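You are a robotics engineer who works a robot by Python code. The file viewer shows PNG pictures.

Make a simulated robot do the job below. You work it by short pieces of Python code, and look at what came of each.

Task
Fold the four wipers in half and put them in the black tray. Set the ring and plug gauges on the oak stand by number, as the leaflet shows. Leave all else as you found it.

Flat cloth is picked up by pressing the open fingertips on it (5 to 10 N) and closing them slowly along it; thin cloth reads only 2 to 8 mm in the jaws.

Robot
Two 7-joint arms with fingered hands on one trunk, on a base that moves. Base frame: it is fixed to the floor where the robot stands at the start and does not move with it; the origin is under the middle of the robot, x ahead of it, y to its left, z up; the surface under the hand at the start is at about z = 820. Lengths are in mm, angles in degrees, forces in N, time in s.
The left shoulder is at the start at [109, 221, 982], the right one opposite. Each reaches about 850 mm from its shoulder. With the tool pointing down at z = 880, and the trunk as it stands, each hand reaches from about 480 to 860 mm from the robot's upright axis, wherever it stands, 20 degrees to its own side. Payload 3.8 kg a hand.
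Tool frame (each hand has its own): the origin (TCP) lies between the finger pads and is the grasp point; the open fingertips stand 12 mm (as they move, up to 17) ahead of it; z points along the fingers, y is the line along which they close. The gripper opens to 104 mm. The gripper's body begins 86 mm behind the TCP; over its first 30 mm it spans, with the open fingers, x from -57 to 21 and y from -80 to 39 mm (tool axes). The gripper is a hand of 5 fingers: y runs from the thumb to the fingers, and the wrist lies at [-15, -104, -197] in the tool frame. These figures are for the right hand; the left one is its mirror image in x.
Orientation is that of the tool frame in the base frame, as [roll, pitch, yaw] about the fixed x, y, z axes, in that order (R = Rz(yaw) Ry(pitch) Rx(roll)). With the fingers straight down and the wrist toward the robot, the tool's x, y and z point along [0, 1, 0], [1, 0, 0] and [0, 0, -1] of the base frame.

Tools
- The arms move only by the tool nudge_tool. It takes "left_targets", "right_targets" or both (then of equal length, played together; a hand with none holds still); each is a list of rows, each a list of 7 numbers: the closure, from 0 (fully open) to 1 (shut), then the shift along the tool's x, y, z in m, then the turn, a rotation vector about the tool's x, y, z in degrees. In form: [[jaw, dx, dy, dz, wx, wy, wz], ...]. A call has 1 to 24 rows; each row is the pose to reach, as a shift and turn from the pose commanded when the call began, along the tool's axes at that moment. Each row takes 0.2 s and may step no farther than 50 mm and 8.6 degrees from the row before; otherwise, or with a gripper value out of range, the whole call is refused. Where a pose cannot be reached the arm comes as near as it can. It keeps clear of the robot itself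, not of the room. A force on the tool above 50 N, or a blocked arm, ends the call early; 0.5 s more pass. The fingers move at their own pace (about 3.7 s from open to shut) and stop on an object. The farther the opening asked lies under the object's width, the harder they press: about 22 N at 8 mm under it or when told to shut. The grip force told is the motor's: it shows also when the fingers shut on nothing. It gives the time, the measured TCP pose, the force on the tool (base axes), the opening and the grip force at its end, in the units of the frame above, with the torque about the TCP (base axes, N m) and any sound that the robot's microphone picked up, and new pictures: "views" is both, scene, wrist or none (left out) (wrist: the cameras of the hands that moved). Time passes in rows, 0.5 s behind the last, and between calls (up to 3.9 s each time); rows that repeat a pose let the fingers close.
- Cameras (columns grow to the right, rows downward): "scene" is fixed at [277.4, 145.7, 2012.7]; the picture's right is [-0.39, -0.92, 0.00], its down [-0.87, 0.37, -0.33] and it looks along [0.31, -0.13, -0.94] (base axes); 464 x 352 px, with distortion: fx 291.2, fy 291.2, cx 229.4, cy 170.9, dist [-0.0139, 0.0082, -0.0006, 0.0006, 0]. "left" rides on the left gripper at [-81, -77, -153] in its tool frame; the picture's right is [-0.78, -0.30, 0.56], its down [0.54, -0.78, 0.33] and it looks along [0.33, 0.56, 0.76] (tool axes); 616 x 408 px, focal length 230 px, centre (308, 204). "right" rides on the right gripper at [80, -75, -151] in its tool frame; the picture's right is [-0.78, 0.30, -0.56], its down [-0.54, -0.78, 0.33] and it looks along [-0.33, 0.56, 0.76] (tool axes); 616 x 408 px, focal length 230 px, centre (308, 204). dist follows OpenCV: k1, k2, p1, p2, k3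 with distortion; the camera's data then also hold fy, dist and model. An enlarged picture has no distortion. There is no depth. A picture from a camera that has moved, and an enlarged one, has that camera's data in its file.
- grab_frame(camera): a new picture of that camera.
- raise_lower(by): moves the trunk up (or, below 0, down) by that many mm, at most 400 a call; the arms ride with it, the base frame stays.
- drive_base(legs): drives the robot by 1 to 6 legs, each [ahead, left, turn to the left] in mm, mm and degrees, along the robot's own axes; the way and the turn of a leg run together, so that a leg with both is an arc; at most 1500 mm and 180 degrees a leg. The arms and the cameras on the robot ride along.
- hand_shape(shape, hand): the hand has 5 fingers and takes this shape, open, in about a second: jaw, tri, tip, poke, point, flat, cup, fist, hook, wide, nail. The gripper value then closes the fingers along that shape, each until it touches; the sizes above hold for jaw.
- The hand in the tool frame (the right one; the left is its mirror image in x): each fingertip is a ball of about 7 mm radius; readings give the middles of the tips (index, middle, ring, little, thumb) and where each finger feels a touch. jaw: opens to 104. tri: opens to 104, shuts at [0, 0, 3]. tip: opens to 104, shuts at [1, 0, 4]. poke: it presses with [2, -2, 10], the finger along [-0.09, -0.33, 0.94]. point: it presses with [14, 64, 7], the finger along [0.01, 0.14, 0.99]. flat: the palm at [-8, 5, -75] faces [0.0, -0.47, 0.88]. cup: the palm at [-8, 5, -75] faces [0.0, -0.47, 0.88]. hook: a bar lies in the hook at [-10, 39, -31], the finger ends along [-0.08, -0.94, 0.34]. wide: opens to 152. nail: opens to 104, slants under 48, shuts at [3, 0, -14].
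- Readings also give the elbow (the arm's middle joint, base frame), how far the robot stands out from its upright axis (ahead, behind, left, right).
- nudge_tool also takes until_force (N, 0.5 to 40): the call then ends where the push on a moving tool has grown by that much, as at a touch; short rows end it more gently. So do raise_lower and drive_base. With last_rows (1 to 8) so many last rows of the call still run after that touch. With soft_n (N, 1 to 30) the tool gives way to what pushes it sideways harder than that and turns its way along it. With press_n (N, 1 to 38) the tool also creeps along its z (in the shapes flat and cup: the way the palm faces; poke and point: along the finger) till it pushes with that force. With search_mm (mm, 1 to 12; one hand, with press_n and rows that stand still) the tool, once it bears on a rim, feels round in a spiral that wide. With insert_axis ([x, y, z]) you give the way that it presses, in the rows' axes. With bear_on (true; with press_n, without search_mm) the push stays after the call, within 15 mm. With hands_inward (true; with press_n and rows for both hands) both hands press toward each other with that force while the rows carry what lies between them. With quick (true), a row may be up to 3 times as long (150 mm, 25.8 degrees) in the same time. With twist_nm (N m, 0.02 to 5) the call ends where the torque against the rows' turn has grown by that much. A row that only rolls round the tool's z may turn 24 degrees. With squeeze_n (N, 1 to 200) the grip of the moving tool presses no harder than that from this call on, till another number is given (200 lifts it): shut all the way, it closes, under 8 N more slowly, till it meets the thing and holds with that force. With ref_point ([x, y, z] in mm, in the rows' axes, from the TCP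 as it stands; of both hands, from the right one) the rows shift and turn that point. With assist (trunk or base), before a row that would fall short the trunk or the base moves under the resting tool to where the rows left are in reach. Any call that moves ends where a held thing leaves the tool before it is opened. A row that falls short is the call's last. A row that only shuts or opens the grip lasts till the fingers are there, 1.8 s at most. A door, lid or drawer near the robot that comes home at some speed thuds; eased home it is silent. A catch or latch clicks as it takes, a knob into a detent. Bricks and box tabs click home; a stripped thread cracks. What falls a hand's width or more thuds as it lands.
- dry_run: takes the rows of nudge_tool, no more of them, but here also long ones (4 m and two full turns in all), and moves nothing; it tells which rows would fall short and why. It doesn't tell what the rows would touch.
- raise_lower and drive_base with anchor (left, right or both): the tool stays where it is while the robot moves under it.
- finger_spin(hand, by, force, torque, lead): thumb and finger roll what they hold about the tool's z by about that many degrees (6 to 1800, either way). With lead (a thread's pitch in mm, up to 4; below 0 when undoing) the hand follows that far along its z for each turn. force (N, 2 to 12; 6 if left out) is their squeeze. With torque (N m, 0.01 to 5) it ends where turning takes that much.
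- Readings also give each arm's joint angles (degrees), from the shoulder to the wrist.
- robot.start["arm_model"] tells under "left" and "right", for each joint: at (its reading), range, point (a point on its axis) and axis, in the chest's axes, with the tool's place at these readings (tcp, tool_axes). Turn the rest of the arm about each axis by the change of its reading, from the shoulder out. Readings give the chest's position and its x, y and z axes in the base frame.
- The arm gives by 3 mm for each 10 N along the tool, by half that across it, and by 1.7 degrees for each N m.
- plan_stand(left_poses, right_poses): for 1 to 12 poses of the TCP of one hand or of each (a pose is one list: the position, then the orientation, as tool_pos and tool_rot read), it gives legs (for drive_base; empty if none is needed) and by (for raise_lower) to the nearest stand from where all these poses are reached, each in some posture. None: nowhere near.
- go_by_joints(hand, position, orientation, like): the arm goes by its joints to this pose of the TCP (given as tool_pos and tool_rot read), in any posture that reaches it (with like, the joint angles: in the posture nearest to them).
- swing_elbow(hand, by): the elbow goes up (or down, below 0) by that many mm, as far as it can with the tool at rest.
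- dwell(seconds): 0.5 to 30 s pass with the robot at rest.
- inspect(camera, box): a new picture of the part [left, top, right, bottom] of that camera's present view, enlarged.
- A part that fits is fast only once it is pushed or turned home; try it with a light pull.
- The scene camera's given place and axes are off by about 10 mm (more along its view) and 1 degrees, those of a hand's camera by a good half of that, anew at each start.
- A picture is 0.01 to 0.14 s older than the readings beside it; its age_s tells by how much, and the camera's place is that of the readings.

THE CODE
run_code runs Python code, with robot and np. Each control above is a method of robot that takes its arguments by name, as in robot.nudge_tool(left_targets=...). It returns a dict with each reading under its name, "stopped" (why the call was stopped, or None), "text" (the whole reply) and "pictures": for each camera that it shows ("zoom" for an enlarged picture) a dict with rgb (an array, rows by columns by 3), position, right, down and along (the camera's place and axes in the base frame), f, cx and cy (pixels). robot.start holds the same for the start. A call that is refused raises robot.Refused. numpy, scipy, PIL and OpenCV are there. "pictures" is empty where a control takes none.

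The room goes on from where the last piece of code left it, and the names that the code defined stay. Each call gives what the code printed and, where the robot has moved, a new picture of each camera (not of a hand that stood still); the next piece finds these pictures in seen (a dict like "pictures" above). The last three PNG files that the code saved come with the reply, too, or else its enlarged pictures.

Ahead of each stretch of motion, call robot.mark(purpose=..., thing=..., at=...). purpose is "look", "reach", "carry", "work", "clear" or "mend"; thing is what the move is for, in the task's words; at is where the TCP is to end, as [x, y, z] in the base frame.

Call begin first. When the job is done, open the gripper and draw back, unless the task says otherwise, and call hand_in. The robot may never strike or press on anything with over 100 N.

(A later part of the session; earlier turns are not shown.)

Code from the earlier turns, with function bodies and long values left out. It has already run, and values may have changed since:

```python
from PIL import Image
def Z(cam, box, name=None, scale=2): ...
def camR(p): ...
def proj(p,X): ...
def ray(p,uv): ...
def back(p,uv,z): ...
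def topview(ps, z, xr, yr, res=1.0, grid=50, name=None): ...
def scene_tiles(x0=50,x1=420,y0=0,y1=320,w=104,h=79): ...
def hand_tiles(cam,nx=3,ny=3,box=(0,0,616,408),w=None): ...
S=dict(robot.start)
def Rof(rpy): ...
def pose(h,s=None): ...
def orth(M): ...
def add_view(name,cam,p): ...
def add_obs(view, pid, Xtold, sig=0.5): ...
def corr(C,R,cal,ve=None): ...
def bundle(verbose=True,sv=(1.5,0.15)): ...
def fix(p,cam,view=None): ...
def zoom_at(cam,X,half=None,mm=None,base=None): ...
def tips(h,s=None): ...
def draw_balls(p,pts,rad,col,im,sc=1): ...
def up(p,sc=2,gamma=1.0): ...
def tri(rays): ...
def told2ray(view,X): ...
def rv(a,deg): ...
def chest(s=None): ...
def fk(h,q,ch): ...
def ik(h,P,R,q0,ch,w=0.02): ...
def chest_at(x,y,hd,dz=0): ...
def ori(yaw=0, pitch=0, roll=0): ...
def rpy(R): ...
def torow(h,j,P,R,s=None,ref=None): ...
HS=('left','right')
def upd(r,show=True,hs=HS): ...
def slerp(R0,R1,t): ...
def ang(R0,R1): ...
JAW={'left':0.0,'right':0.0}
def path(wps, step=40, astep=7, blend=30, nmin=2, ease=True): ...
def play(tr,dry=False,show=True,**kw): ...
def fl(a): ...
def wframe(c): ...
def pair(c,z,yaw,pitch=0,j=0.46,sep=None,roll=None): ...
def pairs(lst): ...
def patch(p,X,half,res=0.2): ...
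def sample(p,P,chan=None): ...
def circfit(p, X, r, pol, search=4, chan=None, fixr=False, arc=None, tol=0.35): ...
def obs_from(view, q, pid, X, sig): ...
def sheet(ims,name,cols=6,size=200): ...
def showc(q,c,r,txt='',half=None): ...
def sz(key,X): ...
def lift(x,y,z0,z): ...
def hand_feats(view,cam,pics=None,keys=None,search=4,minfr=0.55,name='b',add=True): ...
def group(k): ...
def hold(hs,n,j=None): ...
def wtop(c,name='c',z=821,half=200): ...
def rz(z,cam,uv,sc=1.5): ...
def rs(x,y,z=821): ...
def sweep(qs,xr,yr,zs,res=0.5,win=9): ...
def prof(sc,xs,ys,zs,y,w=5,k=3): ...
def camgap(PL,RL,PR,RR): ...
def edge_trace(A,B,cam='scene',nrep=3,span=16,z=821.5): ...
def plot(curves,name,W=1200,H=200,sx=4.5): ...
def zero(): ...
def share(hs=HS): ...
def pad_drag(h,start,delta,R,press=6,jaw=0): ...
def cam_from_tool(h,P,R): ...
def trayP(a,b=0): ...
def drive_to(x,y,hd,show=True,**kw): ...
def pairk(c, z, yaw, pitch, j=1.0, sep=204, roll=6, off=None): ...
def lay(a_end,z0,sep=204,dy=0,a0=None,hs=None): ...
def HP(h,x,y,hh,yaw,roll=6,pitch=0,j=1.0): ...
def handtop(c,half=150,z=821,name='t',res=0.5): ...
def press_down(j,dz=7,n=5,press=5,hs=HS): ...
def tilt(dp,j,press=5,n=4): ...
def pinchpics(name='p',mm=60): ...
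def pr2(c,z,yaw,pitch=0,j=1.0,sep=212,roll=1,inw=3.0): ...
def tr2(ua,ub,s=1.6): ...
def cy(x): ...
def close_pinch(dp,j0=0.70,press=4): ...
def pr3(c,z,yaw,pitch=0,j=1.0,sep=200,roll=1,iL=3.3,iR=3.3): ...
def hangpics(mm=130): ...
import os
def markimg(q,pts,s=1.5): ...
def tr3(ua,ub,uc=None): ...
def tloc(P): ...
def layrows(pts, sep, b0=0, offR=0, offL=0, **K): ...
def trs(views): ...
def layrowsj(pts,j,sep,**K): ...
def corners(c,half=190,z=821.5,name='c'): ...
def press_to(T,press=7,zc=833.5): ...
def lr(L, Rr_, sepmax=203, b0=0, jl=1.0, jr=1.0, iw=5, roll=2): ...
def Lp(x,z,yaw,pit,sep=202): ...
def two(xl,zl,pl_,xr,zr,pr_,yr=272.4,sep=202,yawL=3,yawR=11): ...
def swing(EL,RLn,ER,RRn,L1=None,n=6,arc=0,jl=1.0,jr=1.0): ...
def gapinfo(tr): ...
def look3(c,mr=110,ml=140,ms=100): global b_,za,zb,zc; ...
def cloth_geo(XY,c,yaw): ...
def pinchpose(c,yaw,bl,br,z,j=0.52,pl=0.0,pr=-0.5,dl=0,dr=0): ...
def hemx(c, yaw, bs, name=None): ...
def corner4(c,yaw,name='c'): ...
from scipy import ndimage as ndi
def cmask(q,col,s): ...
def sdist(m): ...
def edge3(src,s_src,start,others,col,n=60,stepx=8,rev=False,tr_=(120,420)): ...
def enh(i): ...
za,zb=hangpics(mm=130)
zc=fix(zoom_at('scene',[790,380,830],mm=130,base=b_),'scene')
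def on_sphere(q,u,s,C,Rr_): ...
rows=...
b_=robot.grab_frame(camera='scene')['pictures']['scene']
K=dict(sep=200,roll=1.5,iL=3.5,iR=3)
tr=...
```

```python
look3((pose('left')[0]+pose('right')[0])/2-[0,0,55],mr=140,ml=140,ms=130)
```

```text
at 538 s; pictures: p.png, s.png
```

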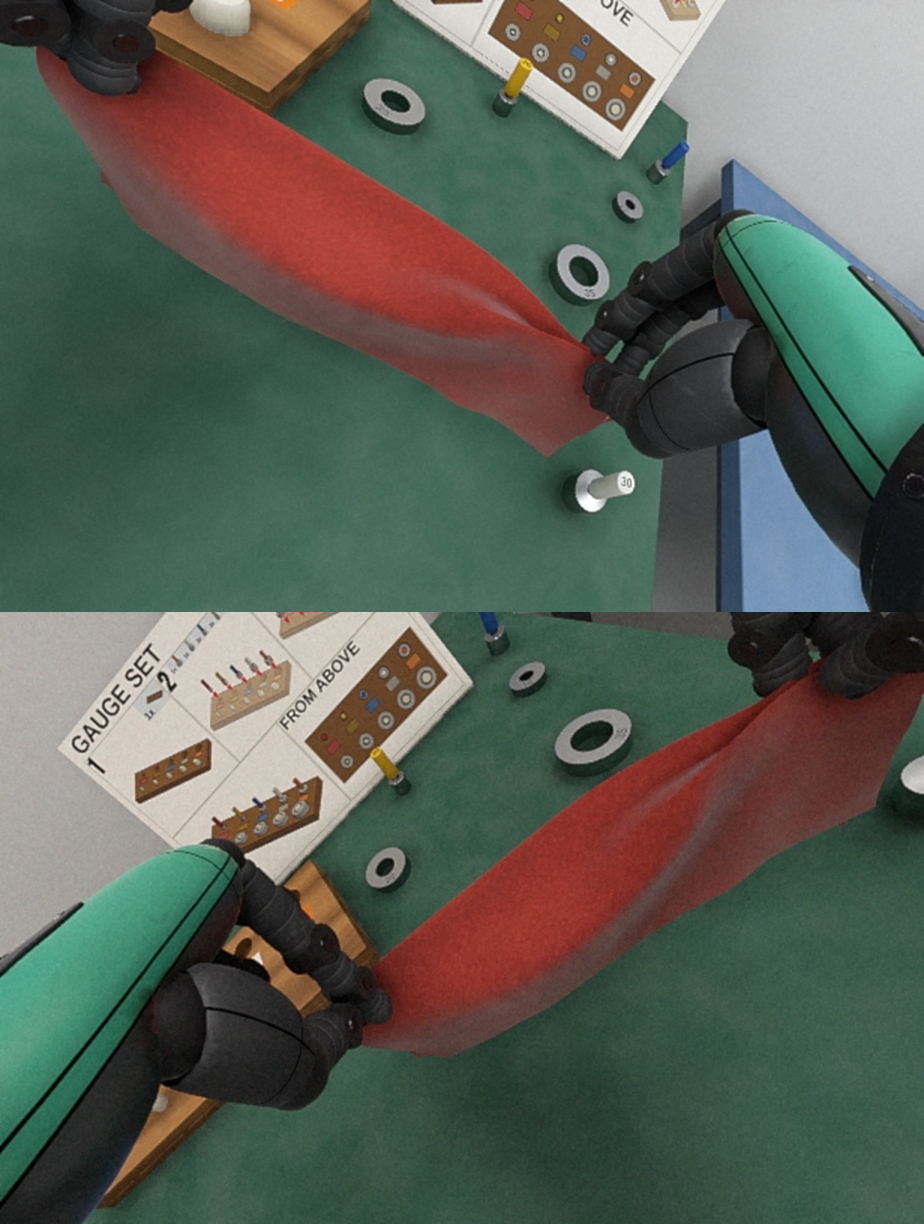

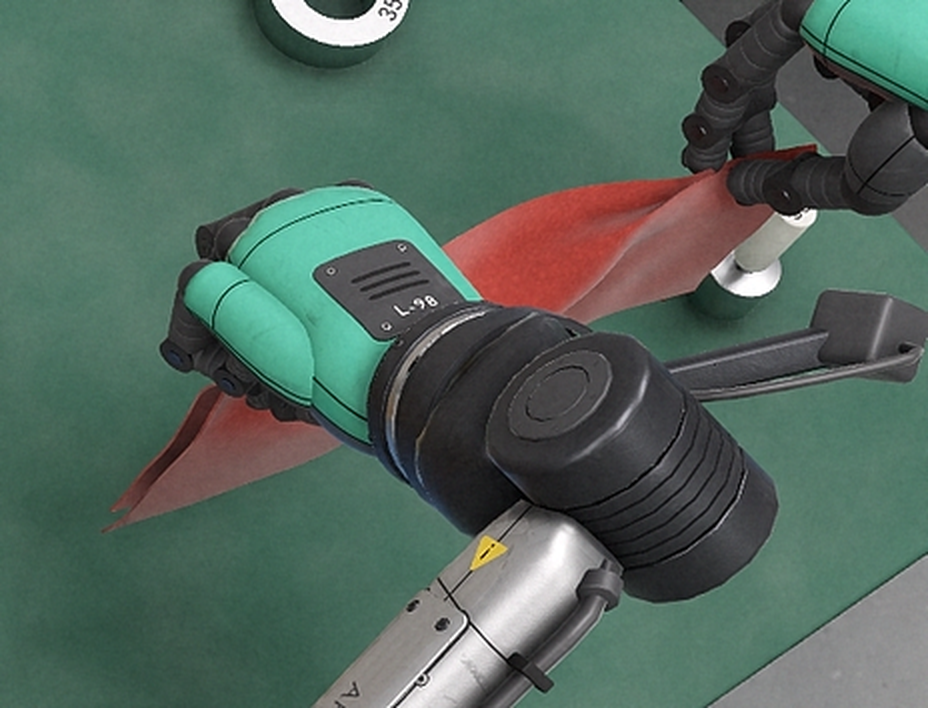

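```python
X,e=tr3((549,457),(874,195),(697,290)); print('nr',X.round(1),np.round(e,1),np.linalg.norm(X-tips('right')[4]))
X,e=tr3((101,180),(418,443),(100,530)); print('nl',X.round(1),np.round(e,1),np.linalg.norm(X-tips('left')[4]))
X,e=trs([(za,(101,180),1.5),(zc,(100,530),2)]); print('nl',X.round(1),np.round(e,1))
X,e=trs([(za,(101,180),1.5),(zc,(110,512),2)]); print('fl',X.round(1),np.round(e,1))
for nm,ua,ub in [('m',(140,228),(445,445)),('m2',(420,378),(720,277))]:
    X,e=tr3(ua,ub); print(nm,X.round(1),np.round(e,1))
print(tips('left')[[0,1,4]].round(1).tolist(),tips('right')[[0,1,4]].round(1).tolist())
ims=[zoom_at('scene',[590,-410,940],mm=45,base=b_)['rgb'],zoom_at('left',[590,-420,990],mm=35)['rgb'],zoom_at('right',[590,-420,970],mm=55)['rgb'],zoom_at('right',[590,-640,930],mm=55)['rgb']]
ims=[np.array(Image.fromarray(i).resize((616,408))) for i in ims]
Image.fromarray(np.vstack([np.hstack(ims[:2]),np.hstack(ims[2:])])).save('z.png')
```

```text
nr [ 592.9 -658.2  894.2] [0.9 2.3 1.5] 112.63196521169243
nl [ 598.  -396.6  892.6] [1.3 1.9 2.9] 113.32447151552154
nl [ 597.1 -396.1  892.9] [2. 2.]
fl [ 597.5 -399.5  899. ] [0.8 0.8]
m [ 611.5 -393.3  833.8] [0.1 0.1]
m2 [ 567.4 -563.5  962.9] [0.4 0.4]
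[[585.6, -433.8, 999.7], [604.5, -419.8, 1002.6], [588.1, -423.4, 1002.3]] [[602.6, -618.3, 998.4], [600.0, -637.0, 997.2], [586.6, -626.0, 1002.0]]
at 538 s; pictures: z.png
```

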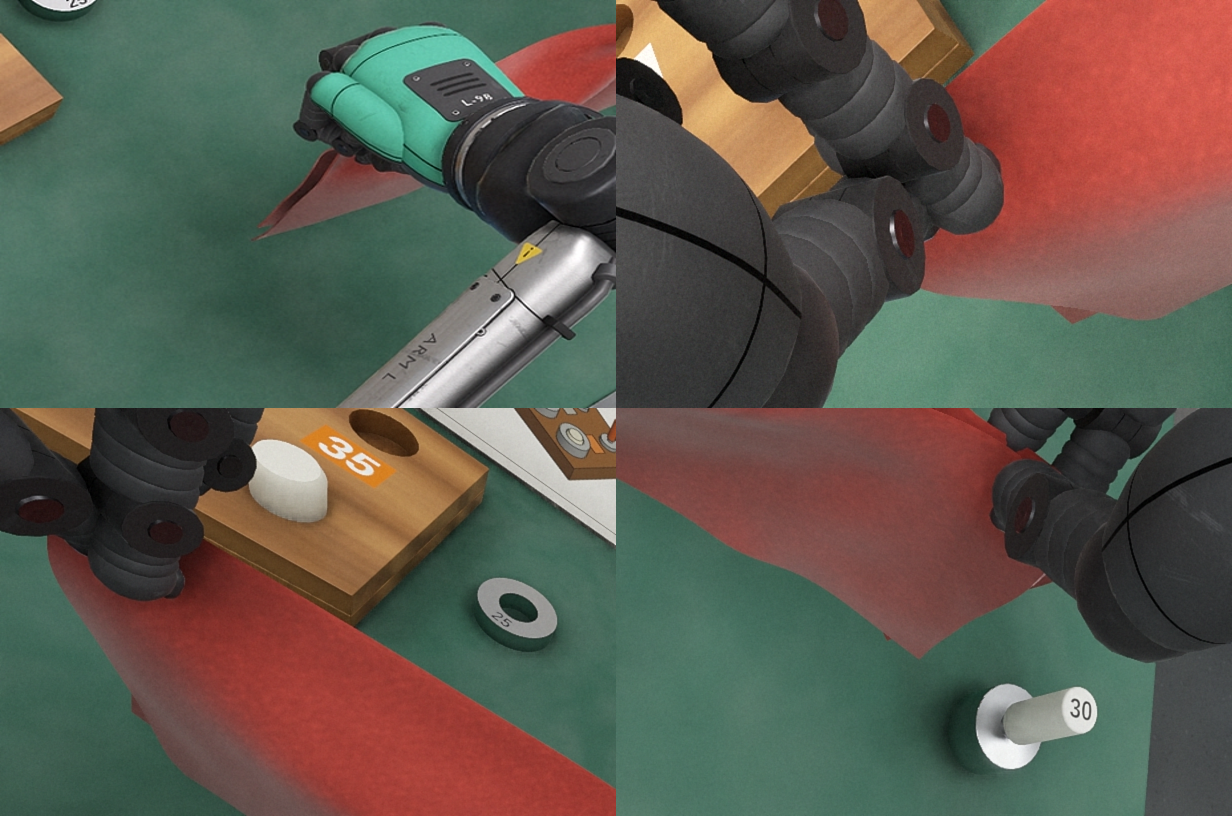

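```python
robot.mark(purpose='carry',thing='red wiper',at=[600,260,1002])
r=drive_to(15,335,0); print(S['right_fingertips'],S['left_fingertips'])
for h in HS: print(h,tloc(pose(h)[0]))
kw=dict(sepmax=198,b0=-8,iw=5,roll=2.5)
def both(a,z,p,**k): return lr((a,z,p),(a,z,p),**k)
W=[both(-90,1000,14,**kw),both(-10,985,21,**kw),both(6,972,22,**kw)]
tr=path(pairs(W),step=24,astep=5,blend=20); gapinfo(tr); play(tr,dry=True)
```

```text
t 543.2 stopped: None base [9.2, 313.6, 0.2] chest z 996.8
  left [599.4, 439.7, 1000.9] [174.2, 1.3, 87.1] F [0.0, 0.0, -0.6] w 7.3 g 21.6 q [120, 45, -66, 107, 70, -93, 55]
  right [602.5, 239.6, 1001.3] [174.4, -1.5, 94.5] F [0.4, 0.1, 0.4] w 5.9 g 22.1 q [115, 34, -60, 104, 63, -99, 56]
[[8.7, 12.2, 4.9], [-9.8, 8.5, 5.3], [-25.7, -3.6, -66.0], [-36.4, -5.3, -70.0], [2.0, -3.8, -0.4]] [[-6.1, -5.1, 1.2], [9.0, 13.2, -0.4], [24.6, -4.4, -65.5], [36.9, -6.0, -69.8], [4.4, -3.0, -1.5]]
left [-214.6   55.1]
right [-193.  -143.8]
12 gap [16, 17, 20, 22, 24, 27, 29, 30, 30, 31, 31, 32]
['every row is in reach']
at 544 s; pictures: scene, right, left
```

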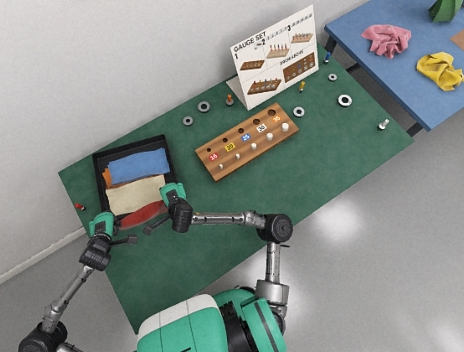

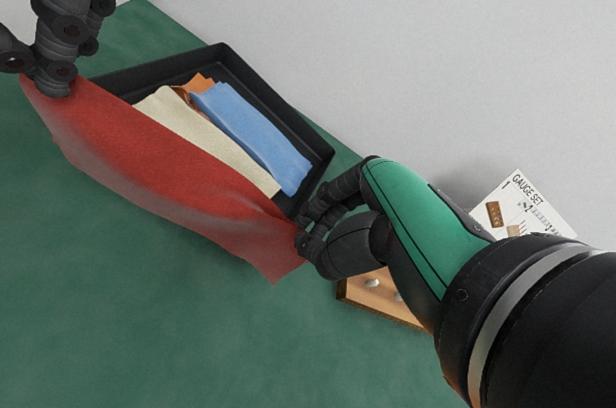

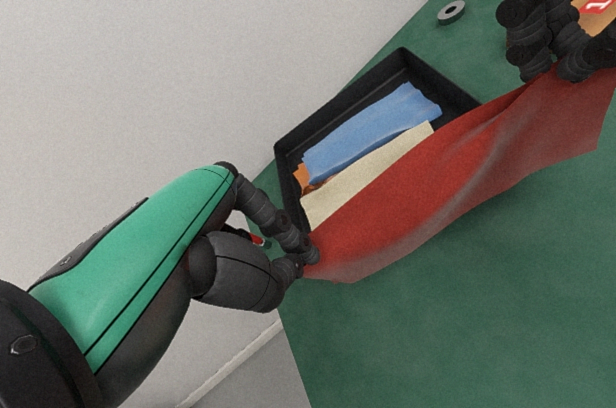

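```python
W=[both(-90,1002,14,**kw),both(0,995,21,**kw),both(16,982,22,**kw),both(0,957,22,**kw),both(-30,939,22,**kw),both(-60,911,19,**kw),both(-81,880,15,**kw),both(-91,856,10,**kw)]
tr=path(pairs(W),step=21,astep=5,blend=9); gapinfo(tr); print([(int(tloc(P)[0]),int(P[2])) for j,P,R in tr['left']])
robot.mark(purpose='carry',thing='red wiper',at=[round(a) for a in W[-1]['right'][1]])
r=play(tr)
b_=robot.grab_frame(camera='scene')['pictures']['scene']; _=wtop((808,365),'c',half=190,z=840)
```

```text
22 gap [16, 17, 19, 21, 23, 25, 28, 29, 30, 30, 31, 31, 32, 32, 32, 32, 31, 30, 30, 29, 27, 27]
[(-207, 1000), (-193, 1001), (-173, 1001), (-154, 1001), (-134, 1001), (-115, 1001), (-95, 1001), (-75, 1000), (-55, 999), (-35, 997), (-15, 996), (3, 991), (12, 977), (2, 961), (-13, 948), (-30, 937), (-45, 924), (-59, 910), (-71, 893), (-82, 876), (-88, 862), (-91, 856)]
t 548.8 stopped: None base [9.2, 313.5, 0.2] chest z 997.3
  left [725.4, 464.5, 855.8] [170.1, 2.7, 79.4] F [0.2, 0.3, -0.1] w 7.3 g 21.8 q [102, 44, -72, 90, 58, -63, 39]
  right [707.2, 266.9, 856.1] [170.1, -2.3, 90.1] F [0.4, 0.3, 0.3] w 5.7 g 22.1 q [102, 28, -72, 91, 43, -78, 61]
   left joints allow a turn about the tool's z of [90.0, -120.0]
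   right joints allow a turn about the tool's z of [100.0, -110.0]
at 549 s; pictures: scene, right, left, c.png
```

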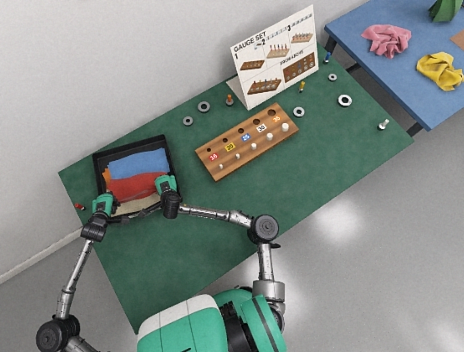

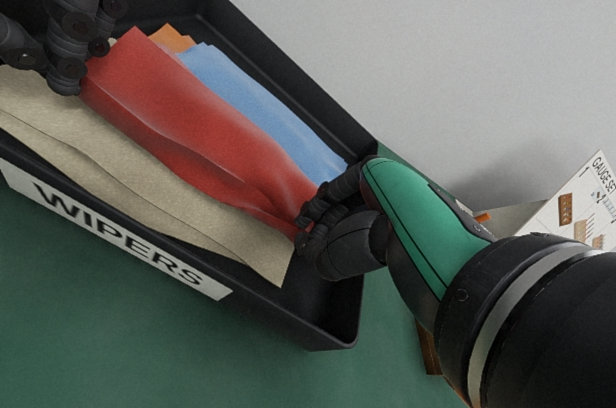

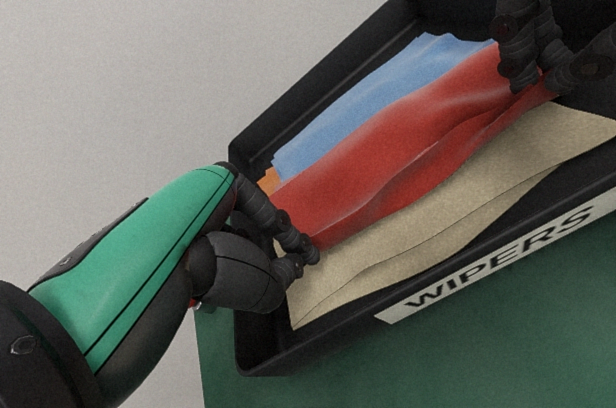

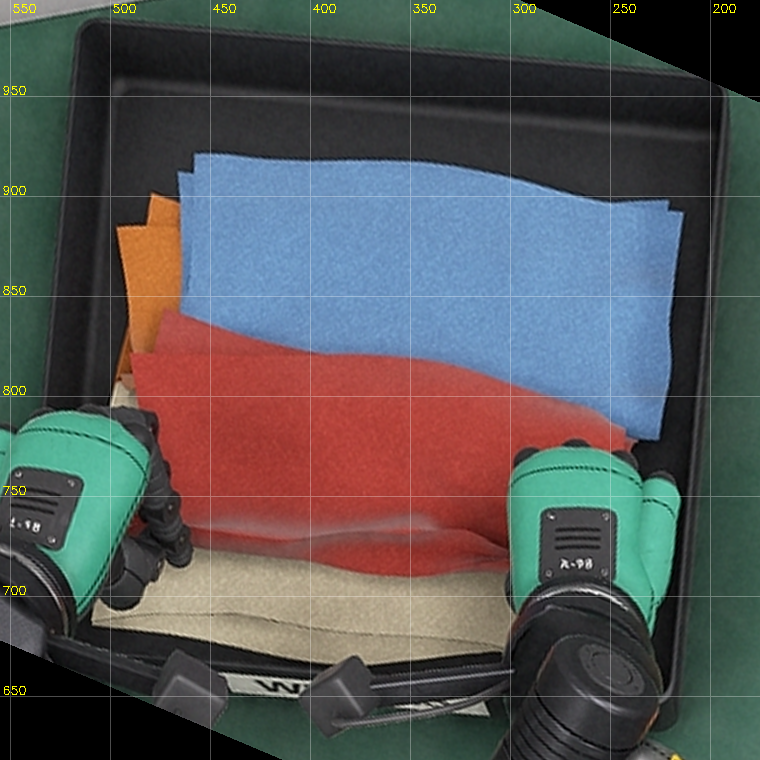

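```python
look3(np.append(trayP(-45,-20),845),mr=125,ml=125,ms=110)
```

```text
at 549 s; pictures: p.png, s.png
```

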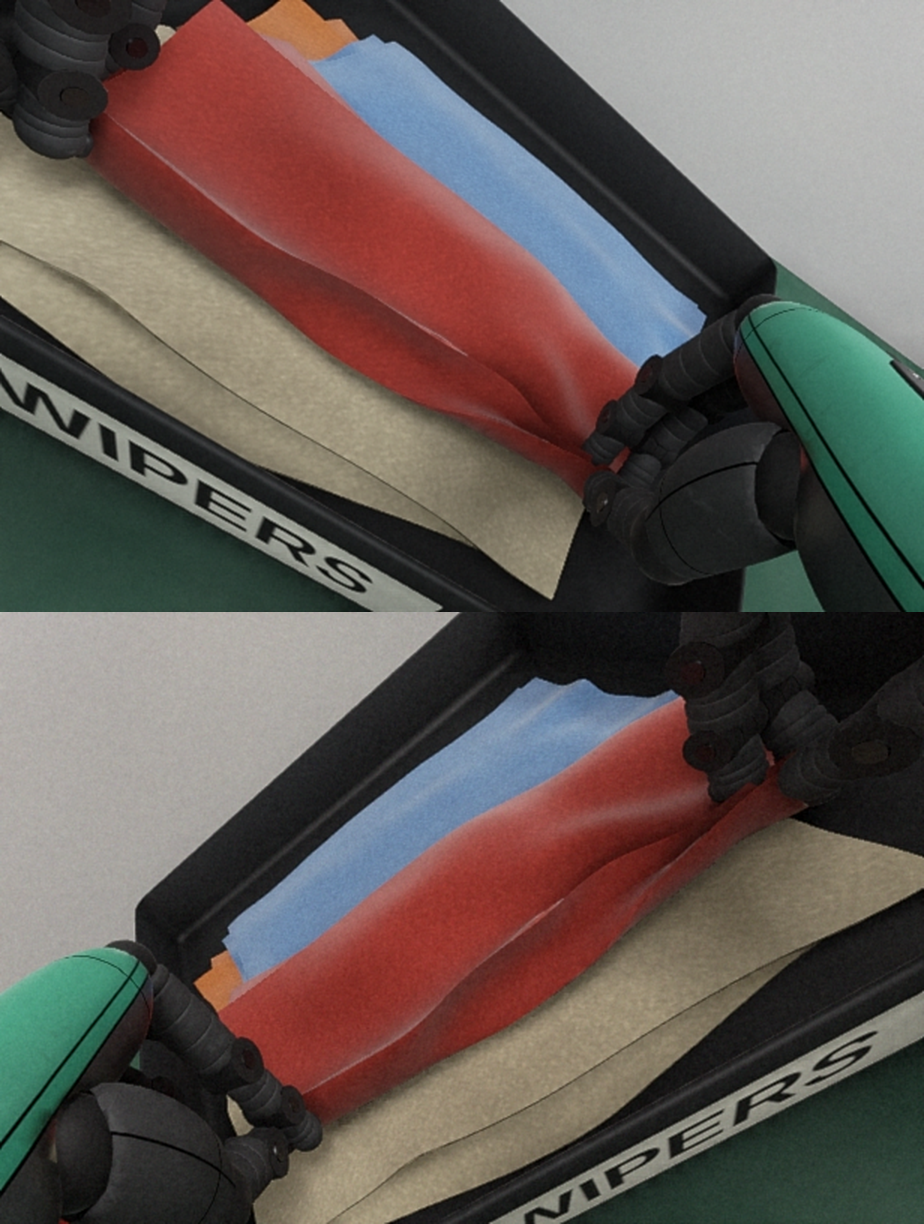

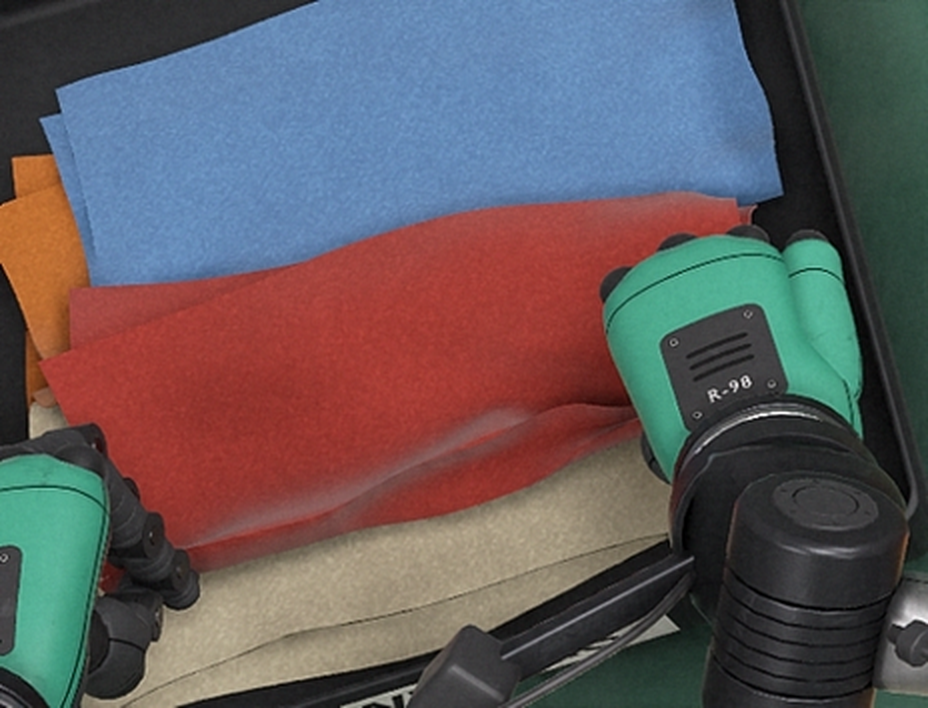

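```python
W=[both(-72,900,15,**kw),both(-25,965,22,**kw),both(25,988,27,**kw),both(50,975,28,**kw),lr((44,950,28),(46,940,28),**kw),lr((14,934,26),(16,926,26),**kw),lr((-22,908,22),(-20,901,22),**kw),lr((-52,881,17),(-50,875,17),**kw),lr((-72,865,13),(-72,859,13),**kw),lr((-89,857,10),(-89,852,10),**kw)]
tr=path(pairs(W),step=19,astep=5,blend=9); gapinfo(tr); print([(int(tloc(P)[0]),int(P[2])) for j,P,R in tr['right']])
play(tr,dry=True)
```

```text
24 gap [27, 28, 28, 29, 30, 30, 31, 32, 32, 33, 33, 34, 34, 34, 34, 33, 33, 32, 31, 30, 29, 28, 27, 27]
[(-88, 862), (-83, 874), (-75, 891), (-66, 907), (-55, 922), (-44, 937), (-34, 952), (-21, 965), (-5, 974), (11, 981), (28, 985), (44, 977), (48, 962), (45, 944), (33, 934), (16, 926), (1, 916), (-13, 905), (-27, 894), (-41, 882), (-55, 870), (-70, 860), (-83, 854), (-88, 852)]
['every row is in reach']
at 549 s; pictures: scene
```

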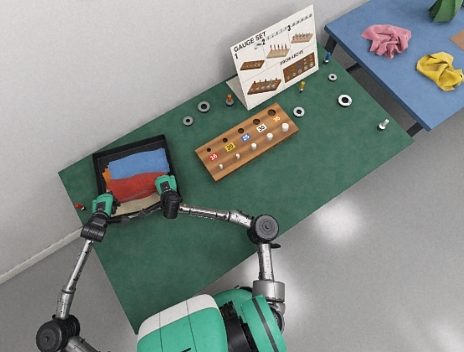

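```python
robot.mark(purpose='mend',thing='red wiper',at=[round(a) for a in W[-1]['right'][1]])
r=play(tr)
b_=robot.grab_frame(camera='scene')['pictures']['scene']; _=wtop((808,365),'c',half=190,z=840)
look3(np.append(trayP(-45,-20),845),mr=125,ml=125,ms=110)
```

```text
t 553.9 stopped: None base [9.2, 313.5, 0.2] chest z 997.4
  left [727.7, 464.3, 857.1] [169.8, 2.3, 79.1] F [0.3, 0.4, -0.4] w 7.3 g 21.8 q [102, 43, -71, 90, 58, -63, 38]
  right [709.9, 267.2, 852.1] [169.9, -2.6, 90.1] F [0.5, 0.0, 0.3] w 2.7 g 21.5 q [101, 28, -71, 91, 42, -78, 60]
   left joints allow a turn about the tool's z of [90.0, -120.0]
   right joints allow a turn about the tool's z of [90.0, -110.0]
at 554 s; pictures: scene, right, c.png, p.png, s.png
```

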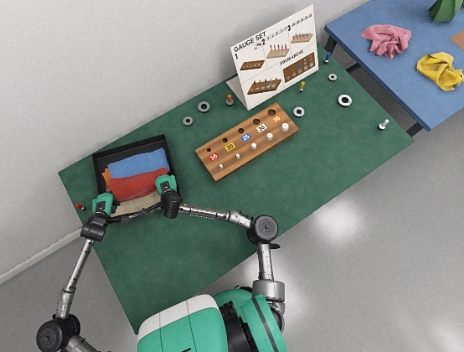

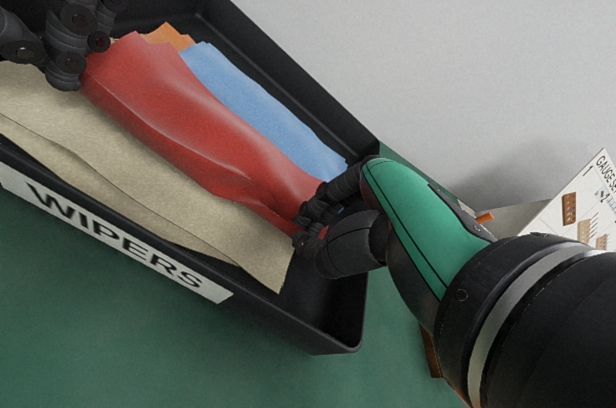

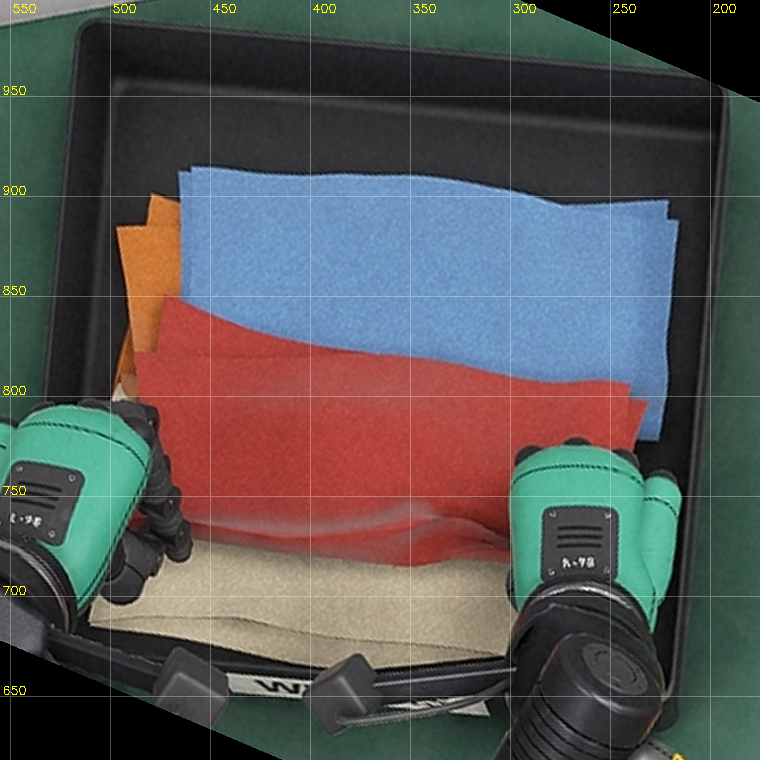

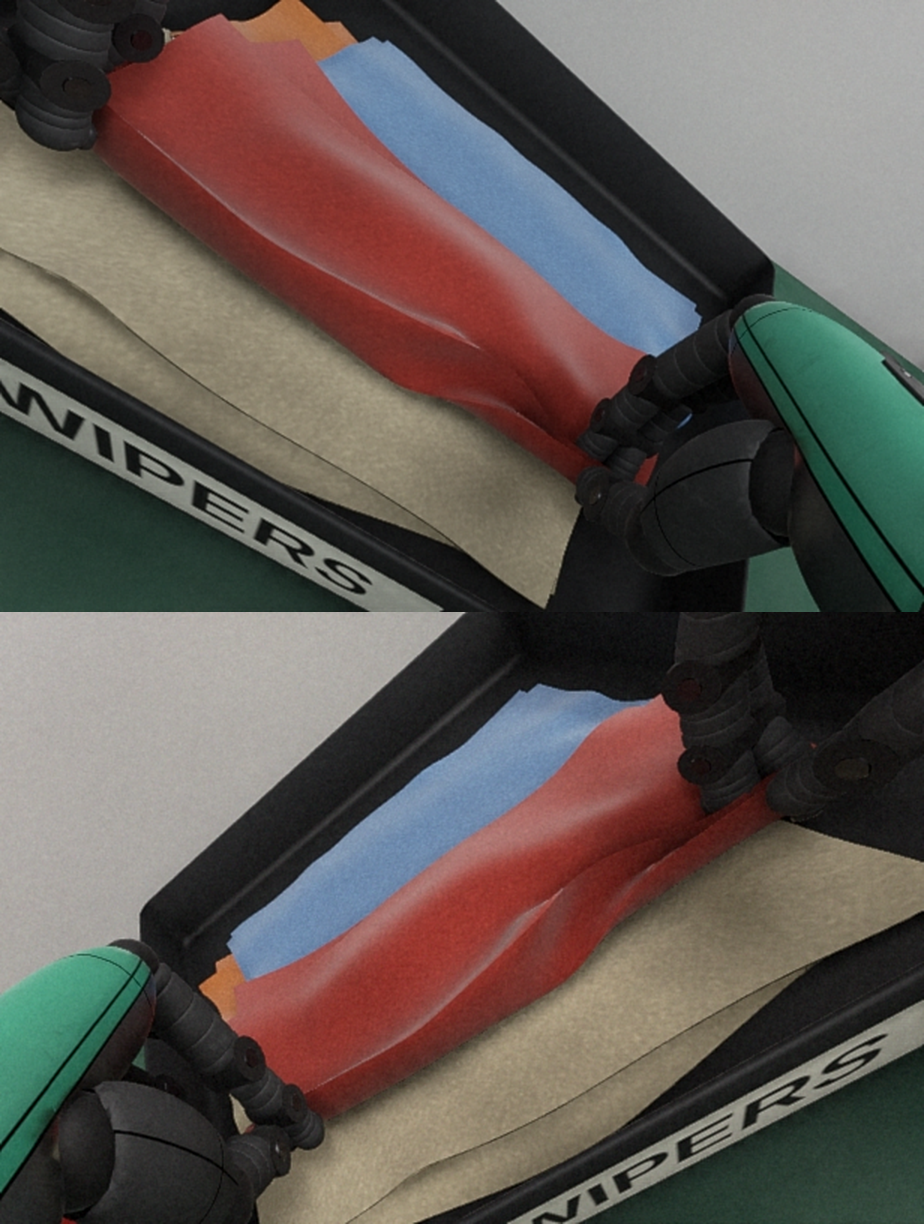

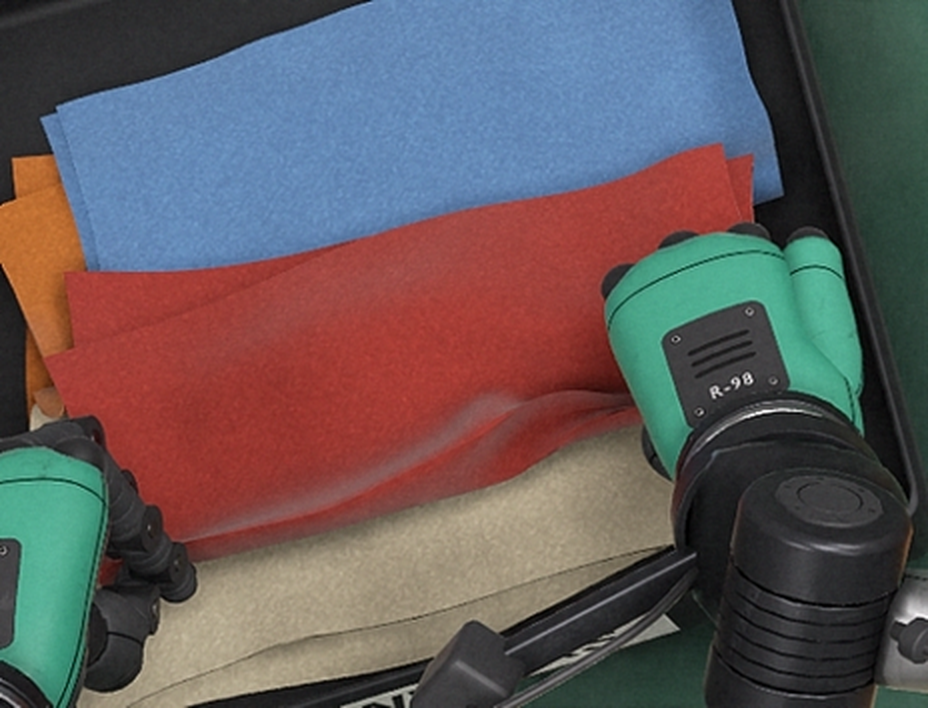

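```python
W=[both(-88,900,9,**kw),both(-95,975,6,**kw)]
wp=pairs(W)
EL,ER=np.array([630,385,960.]),np.array([630,303,1137.]); RLn,RRn=ori(2,0,-58),ori(8,5,-18)
pl,Rl=W[-1]['left'][1:]; pr,Rr=W[-1]['right'][1:]
d0=pr-pl; d1=ER-EL; c0=(pl+pr)/2; c1=(EL+ER)/2; L0=np.linalg.norm(d0); L1=np.linalg.norm(d1)
for t in np.linspace(0,1,7)[1:]:
    d=(1-t)*d0/L0+t*d1/L1; d=d/np.linalg.norm(d)*(L0+(L1-L0)*t); c=(1-t)*c0+t*c1+[0,0,48*np.sin(np.pi*t)]
    wp['left'].append((1.0,c-d/2,slerp(Rl,RLn,t))); wp['right'].append((1.0,c+d/2,slerp(Rr,RRn,t)))
tr=path(wp,step=24,astep=6,blend=8); gapinfo(tr); print([(int(P[0]),int(P[2])) for j,P,R in tr['left']])
play(tr,dry=True)
```

```text
18 gap [27, 27, 26, 26, 25, 25, 30, 36, 43, 51, 59, 69, 78, 88, 97, 105, 112, 115]
[(727, 864), (728, 880), (728, 901), (726, 924), (724, 947), (722, 970), (716, 982), (710, 990), (703, 997), (696, 1003), (688, 1006), (679, 1006), (669, 1002), (659, 995), (650, 984), (640, 973), (633, 964), (630, 960)]
['every row is in reach']
at 554 s; pictures: scene
```

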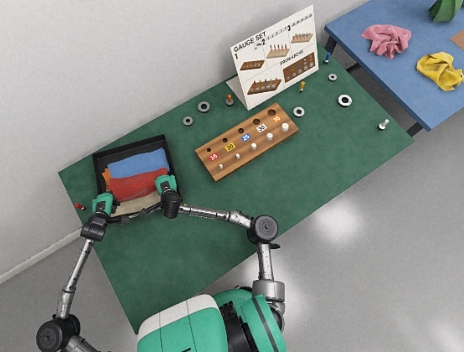

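```python
robot.mark(purpose='mend',thing='red wiper',at=[630,385,960])
r=play(tr,show=False); print(r['stopped'],S['right_fingertips'],S['right_grasp_force'])
pl,Rl=pose('left')
r=play({'left':[(0.14,pl-Rl[:,2]*d,Rl) for d in (0,3,10,22,36,52,66,78,84)]})
```

```text
None [[9.2, 11.7, 4.9], [-5.2, 8.2, 5.1], [-25.7, -3.6, -66.0], [-36.4, -5.3, -70.0], [3.9, -3.3, 0.3]] 21.7
t 561.9 stopped: None base [9.2, 313.4, 0.2] chest z 995.5
  left [627.7, 455.5, 1004.1] [-179.4, 57.9, 92.4] F [-0.2, 0.0, -0.4] w 89.1 g 0.0 q [91, 62, -46, 105, 97, -53, 60]
   left joints allow a turn about the tool's z of [140.0, -130.0]
at 562 s; pictures: scene, right, left
```

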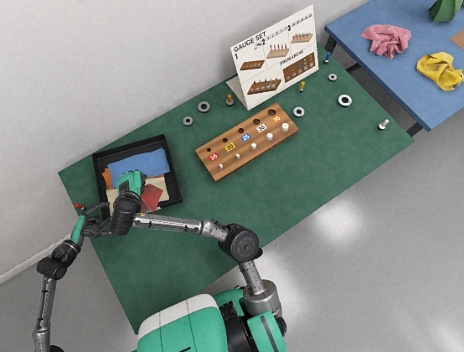

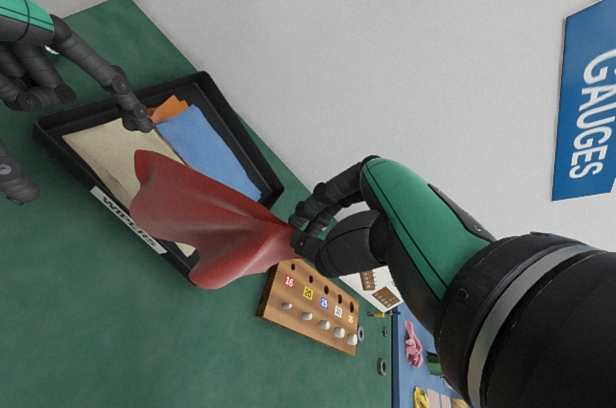

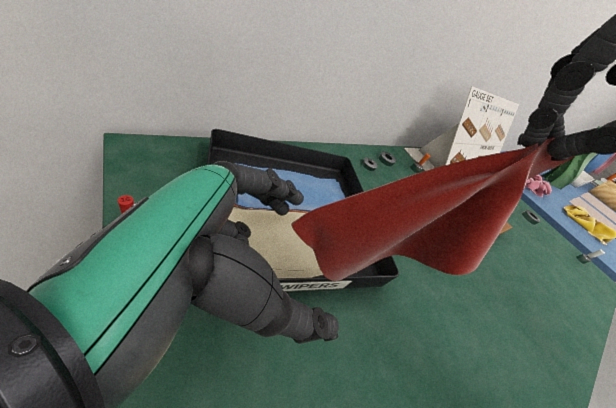

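```python
look3([625,345,950],mr=105,ml=105,ms=100)
```

```text
at 566 s; pictures: p.png, s.png
```

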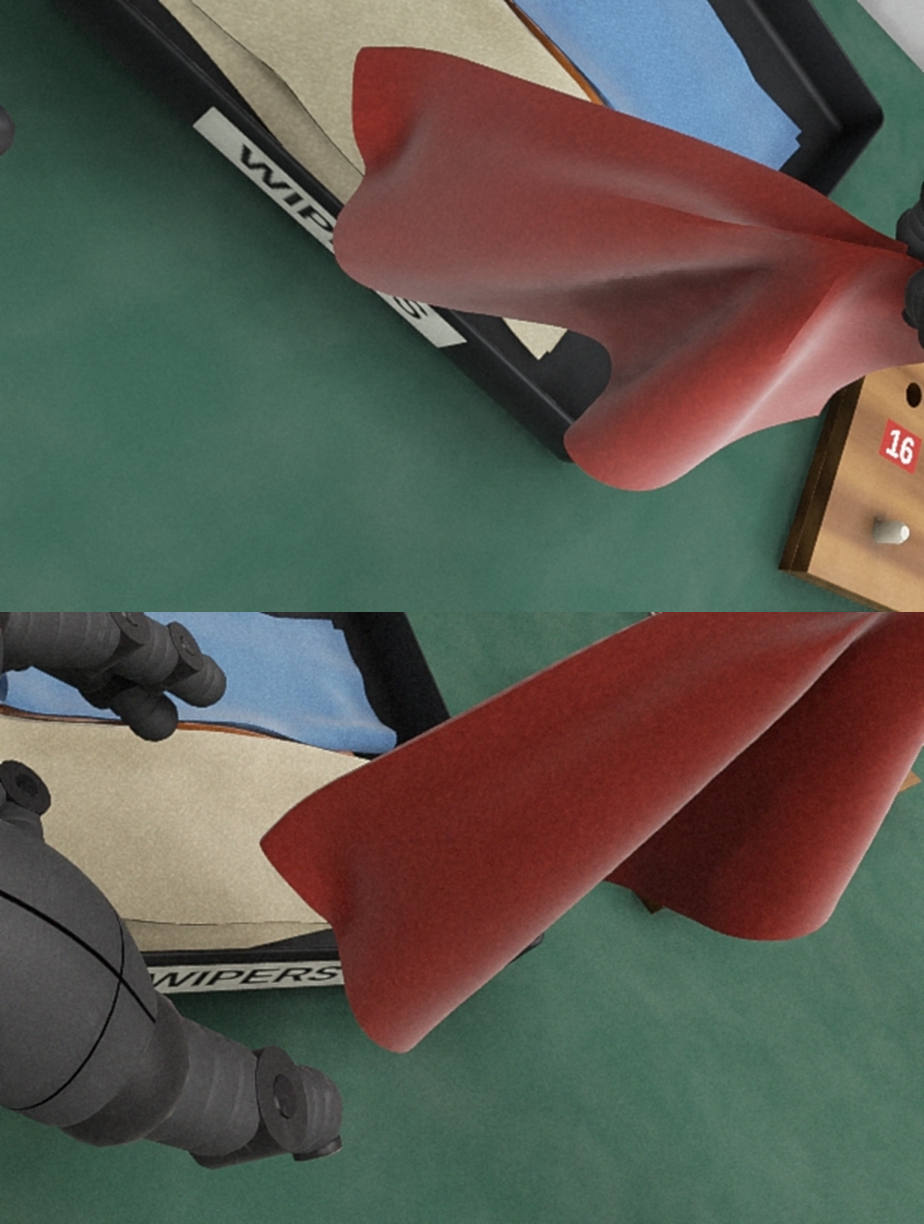

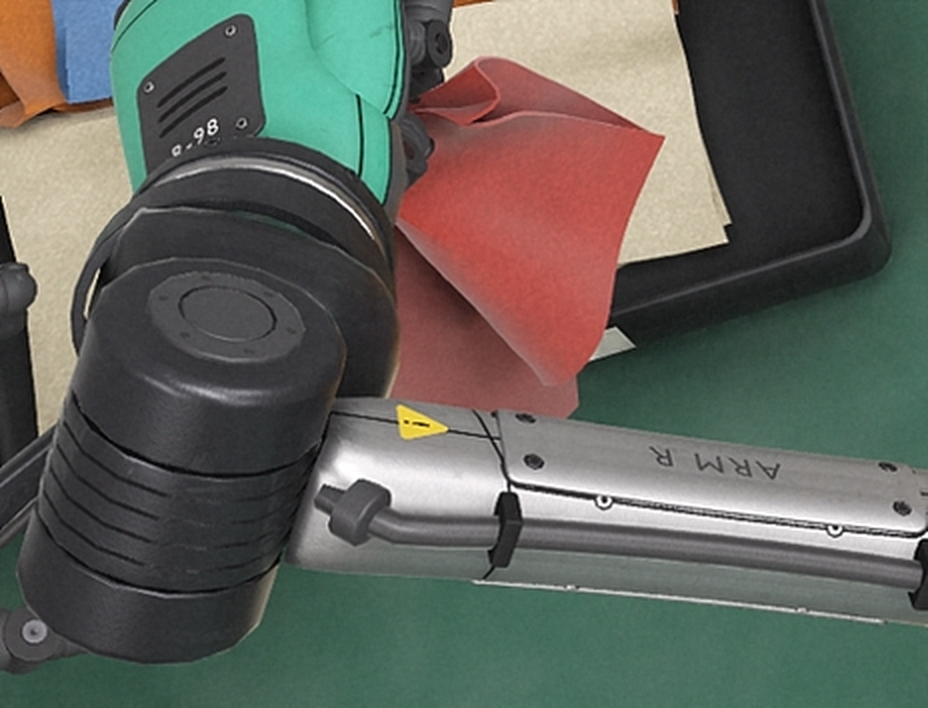

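```python
pr_=tips('right')[4]; P_=[]
for nm,ua,ub in [('tip',(358,50),(260,232)),('dent',(365,172),(334,318)),('sh1',(334,240),(350,392)),('sh2',(375,289),(402,439))]:
    X,e=tr3(ua,ub); print(nm,X.round(1),np.round(e,1),round(np.linalg.norm(X-pr_))); P_.append(X)
print(np.linalg.norm(np.diff(P_,axis=0),axis=1))
Dm=sdist(cmask(za,'red',1.5))
for u in [(260,232),(275,257),(295,280),(315,300),(334,318),(340,350),(346,385),(358,412),(378,433),(402,439)]:
    d=ray(zb,np.array(u)/1.5); ts=np.arange(170,330,0.5); X=zb['position']+ts[:,None]*d; uv=proj(za,X)*1.5
    v=ndi.map_coordinates(Dm,[uv[:,1],uv[:,0]],order=1,mode='constant',cval=-50); k=np.where(np.sign(v[1:])!=np.sign(v[:-1]))[0]
    print(u,[(X[j].round().tolist(),round(np.linalg.norm(X[j]-pr_))) for j in k])
```

```text
tip [652.6 425.2 971.2] [4.9 4.9] 204
dent [632.  396.8 952.2] [6. 6.] 203
sh1 [615.6 386.2 932.1] [7.2 7.2] 218
sh2 [605.  368.9 931.3] [13.7 13.7] 213
[39.8 28.  20.4]
(260, 232) [([653.0, 419.0, 959.0], 210)]
(275, 257) [([648.0, 411.0, 951.0], 213)]
(295, 280) [([646.0, 399.0, 938.0], 218)]
(315, 300) [([638.0, 394.0, 938.0], 215)]
(334, 318) [([629.0, 392.0, 943.0], 210)]
(340, 350) [([623.0, 385.0, 930.0], 219)]
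(346, 385) []
(358, 412) []
(378, 433) []
(402, 439) []
at 566 s; pictures: none, as the robot has not moved
```

```python
look3([625,345,950],mr=105,ml=105,ms=100); os.remove('s.png')
```

```text
at 568 s; pictures: p.png
```

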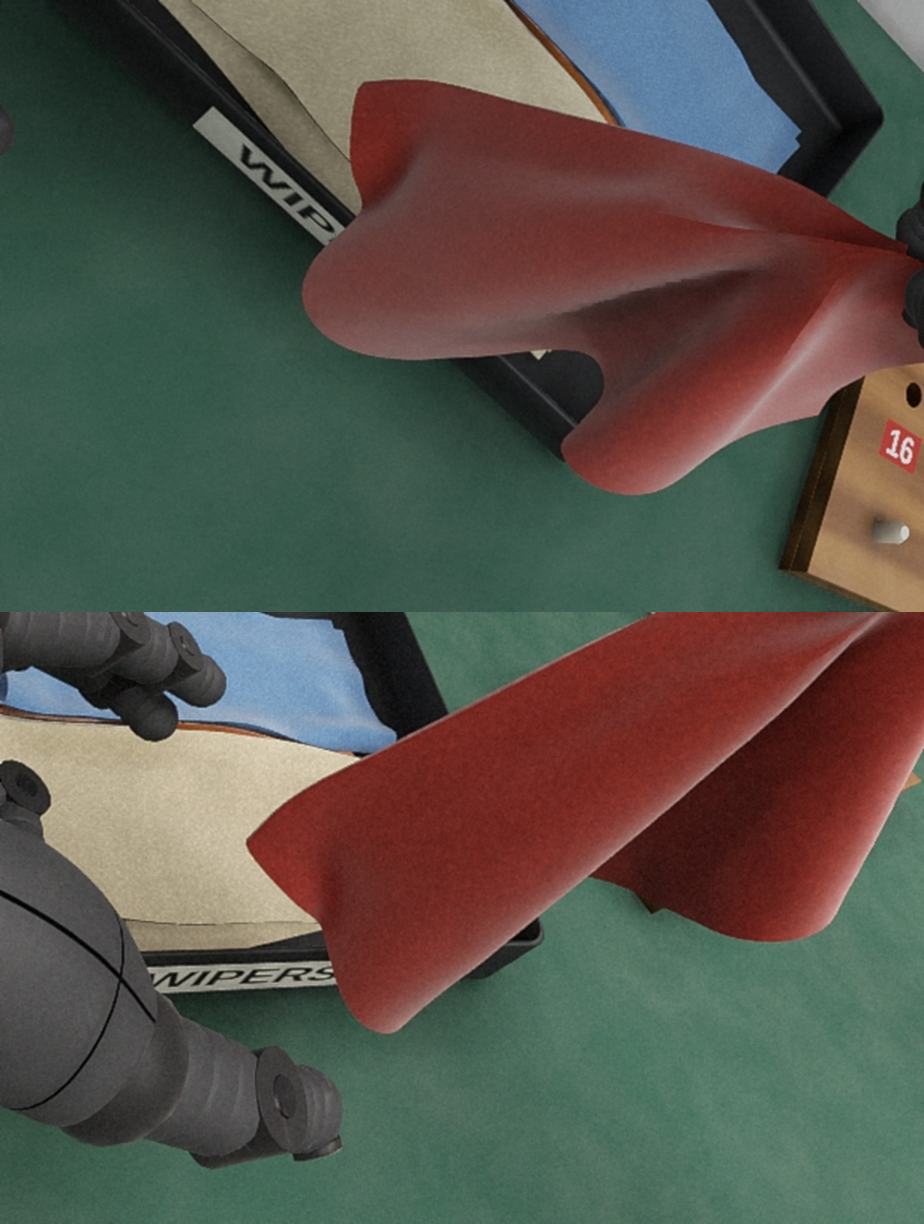

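```python
pr,Rr=pose('right'); PRn=pr+[-15,0,100]; PL=np.array([612,468,955.]); RLn=ori(12,0,-84)
print(ik('right',PRn,Rr,np.array(S['right_joint angles']),chest())); q,e1,e2=ik('left',PL,RLn,np.array(S['left_joint angles']),chest()); print(q.round(),e1,fk('left',q,chest())[2][3:])
tr=path({'left':[(0.14,PL,RLn)],'right':[(1.0,PRn,Rr)]},step=14,astep=4); gapinfo(tr); play(tr,dry=True)
robot.mark(purpose='look',thing='red wiper',at=[612,468,955])
r=play(tr)
```

```text
(array([ 156.3,  -10.5,  -72.4,   23.8,   66.9, -102.9,   15.2]), np.float64(0.03782932617887699), np.float64(0.015650852538298256))
[ 71.  78. -51. 119. 103.  -9.  66.] 0.006319110272696315 [[191.9 817.5 944.1]
 [292.9 776.3 947.1]
 [468.7 639.8 960.8]
 [510.2 603.9 956.2]]
10 gap [130, 146, 167, 190, 214, 237, 262, 286, 305, 313]
['every row is in reach']
t 570.6 stopped: None base [9.2, 313.4, 0.2] chest z 997.1
  left [612.1, 468.6, 955.2] [178.1, 84.1, 100.4] F [0.0, 0.5, -0.7] w 89.1 g 0.1 q [67, 78, -47, 119, 102, -9, 67]
  right [615.0, 302.4, 1236.5] [175.0, 18.0, 96.4] F [0.6, 0.3, 0.3] w 0.5 g 22.6 q [157, -10, -78, 24, 73, -102, 16]
   left joints allow a turn about the tool's z of [0.0, -160.0]
   right joints allow a turn about the tool's z of [10.0, -10.0]
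at 571 s; pictures: scene, right, left
```

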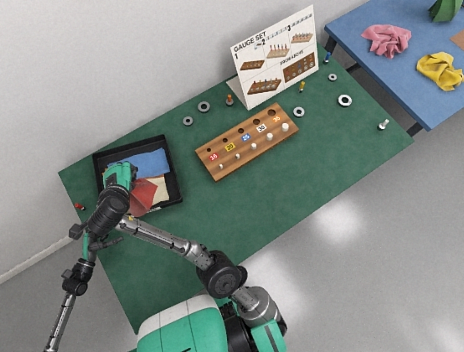

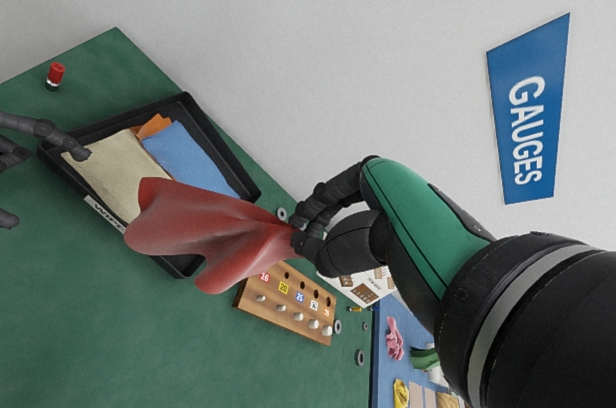

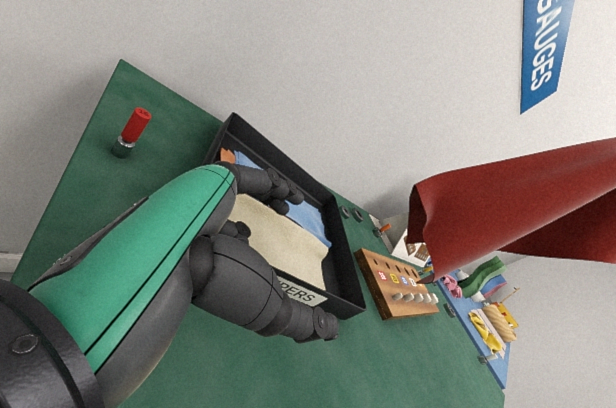

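```python
look3([610,350,1045],mr=100,ml=95,ms=100); os.remove('s.png')
```

```text
at 571 s; pictures: p.png
```

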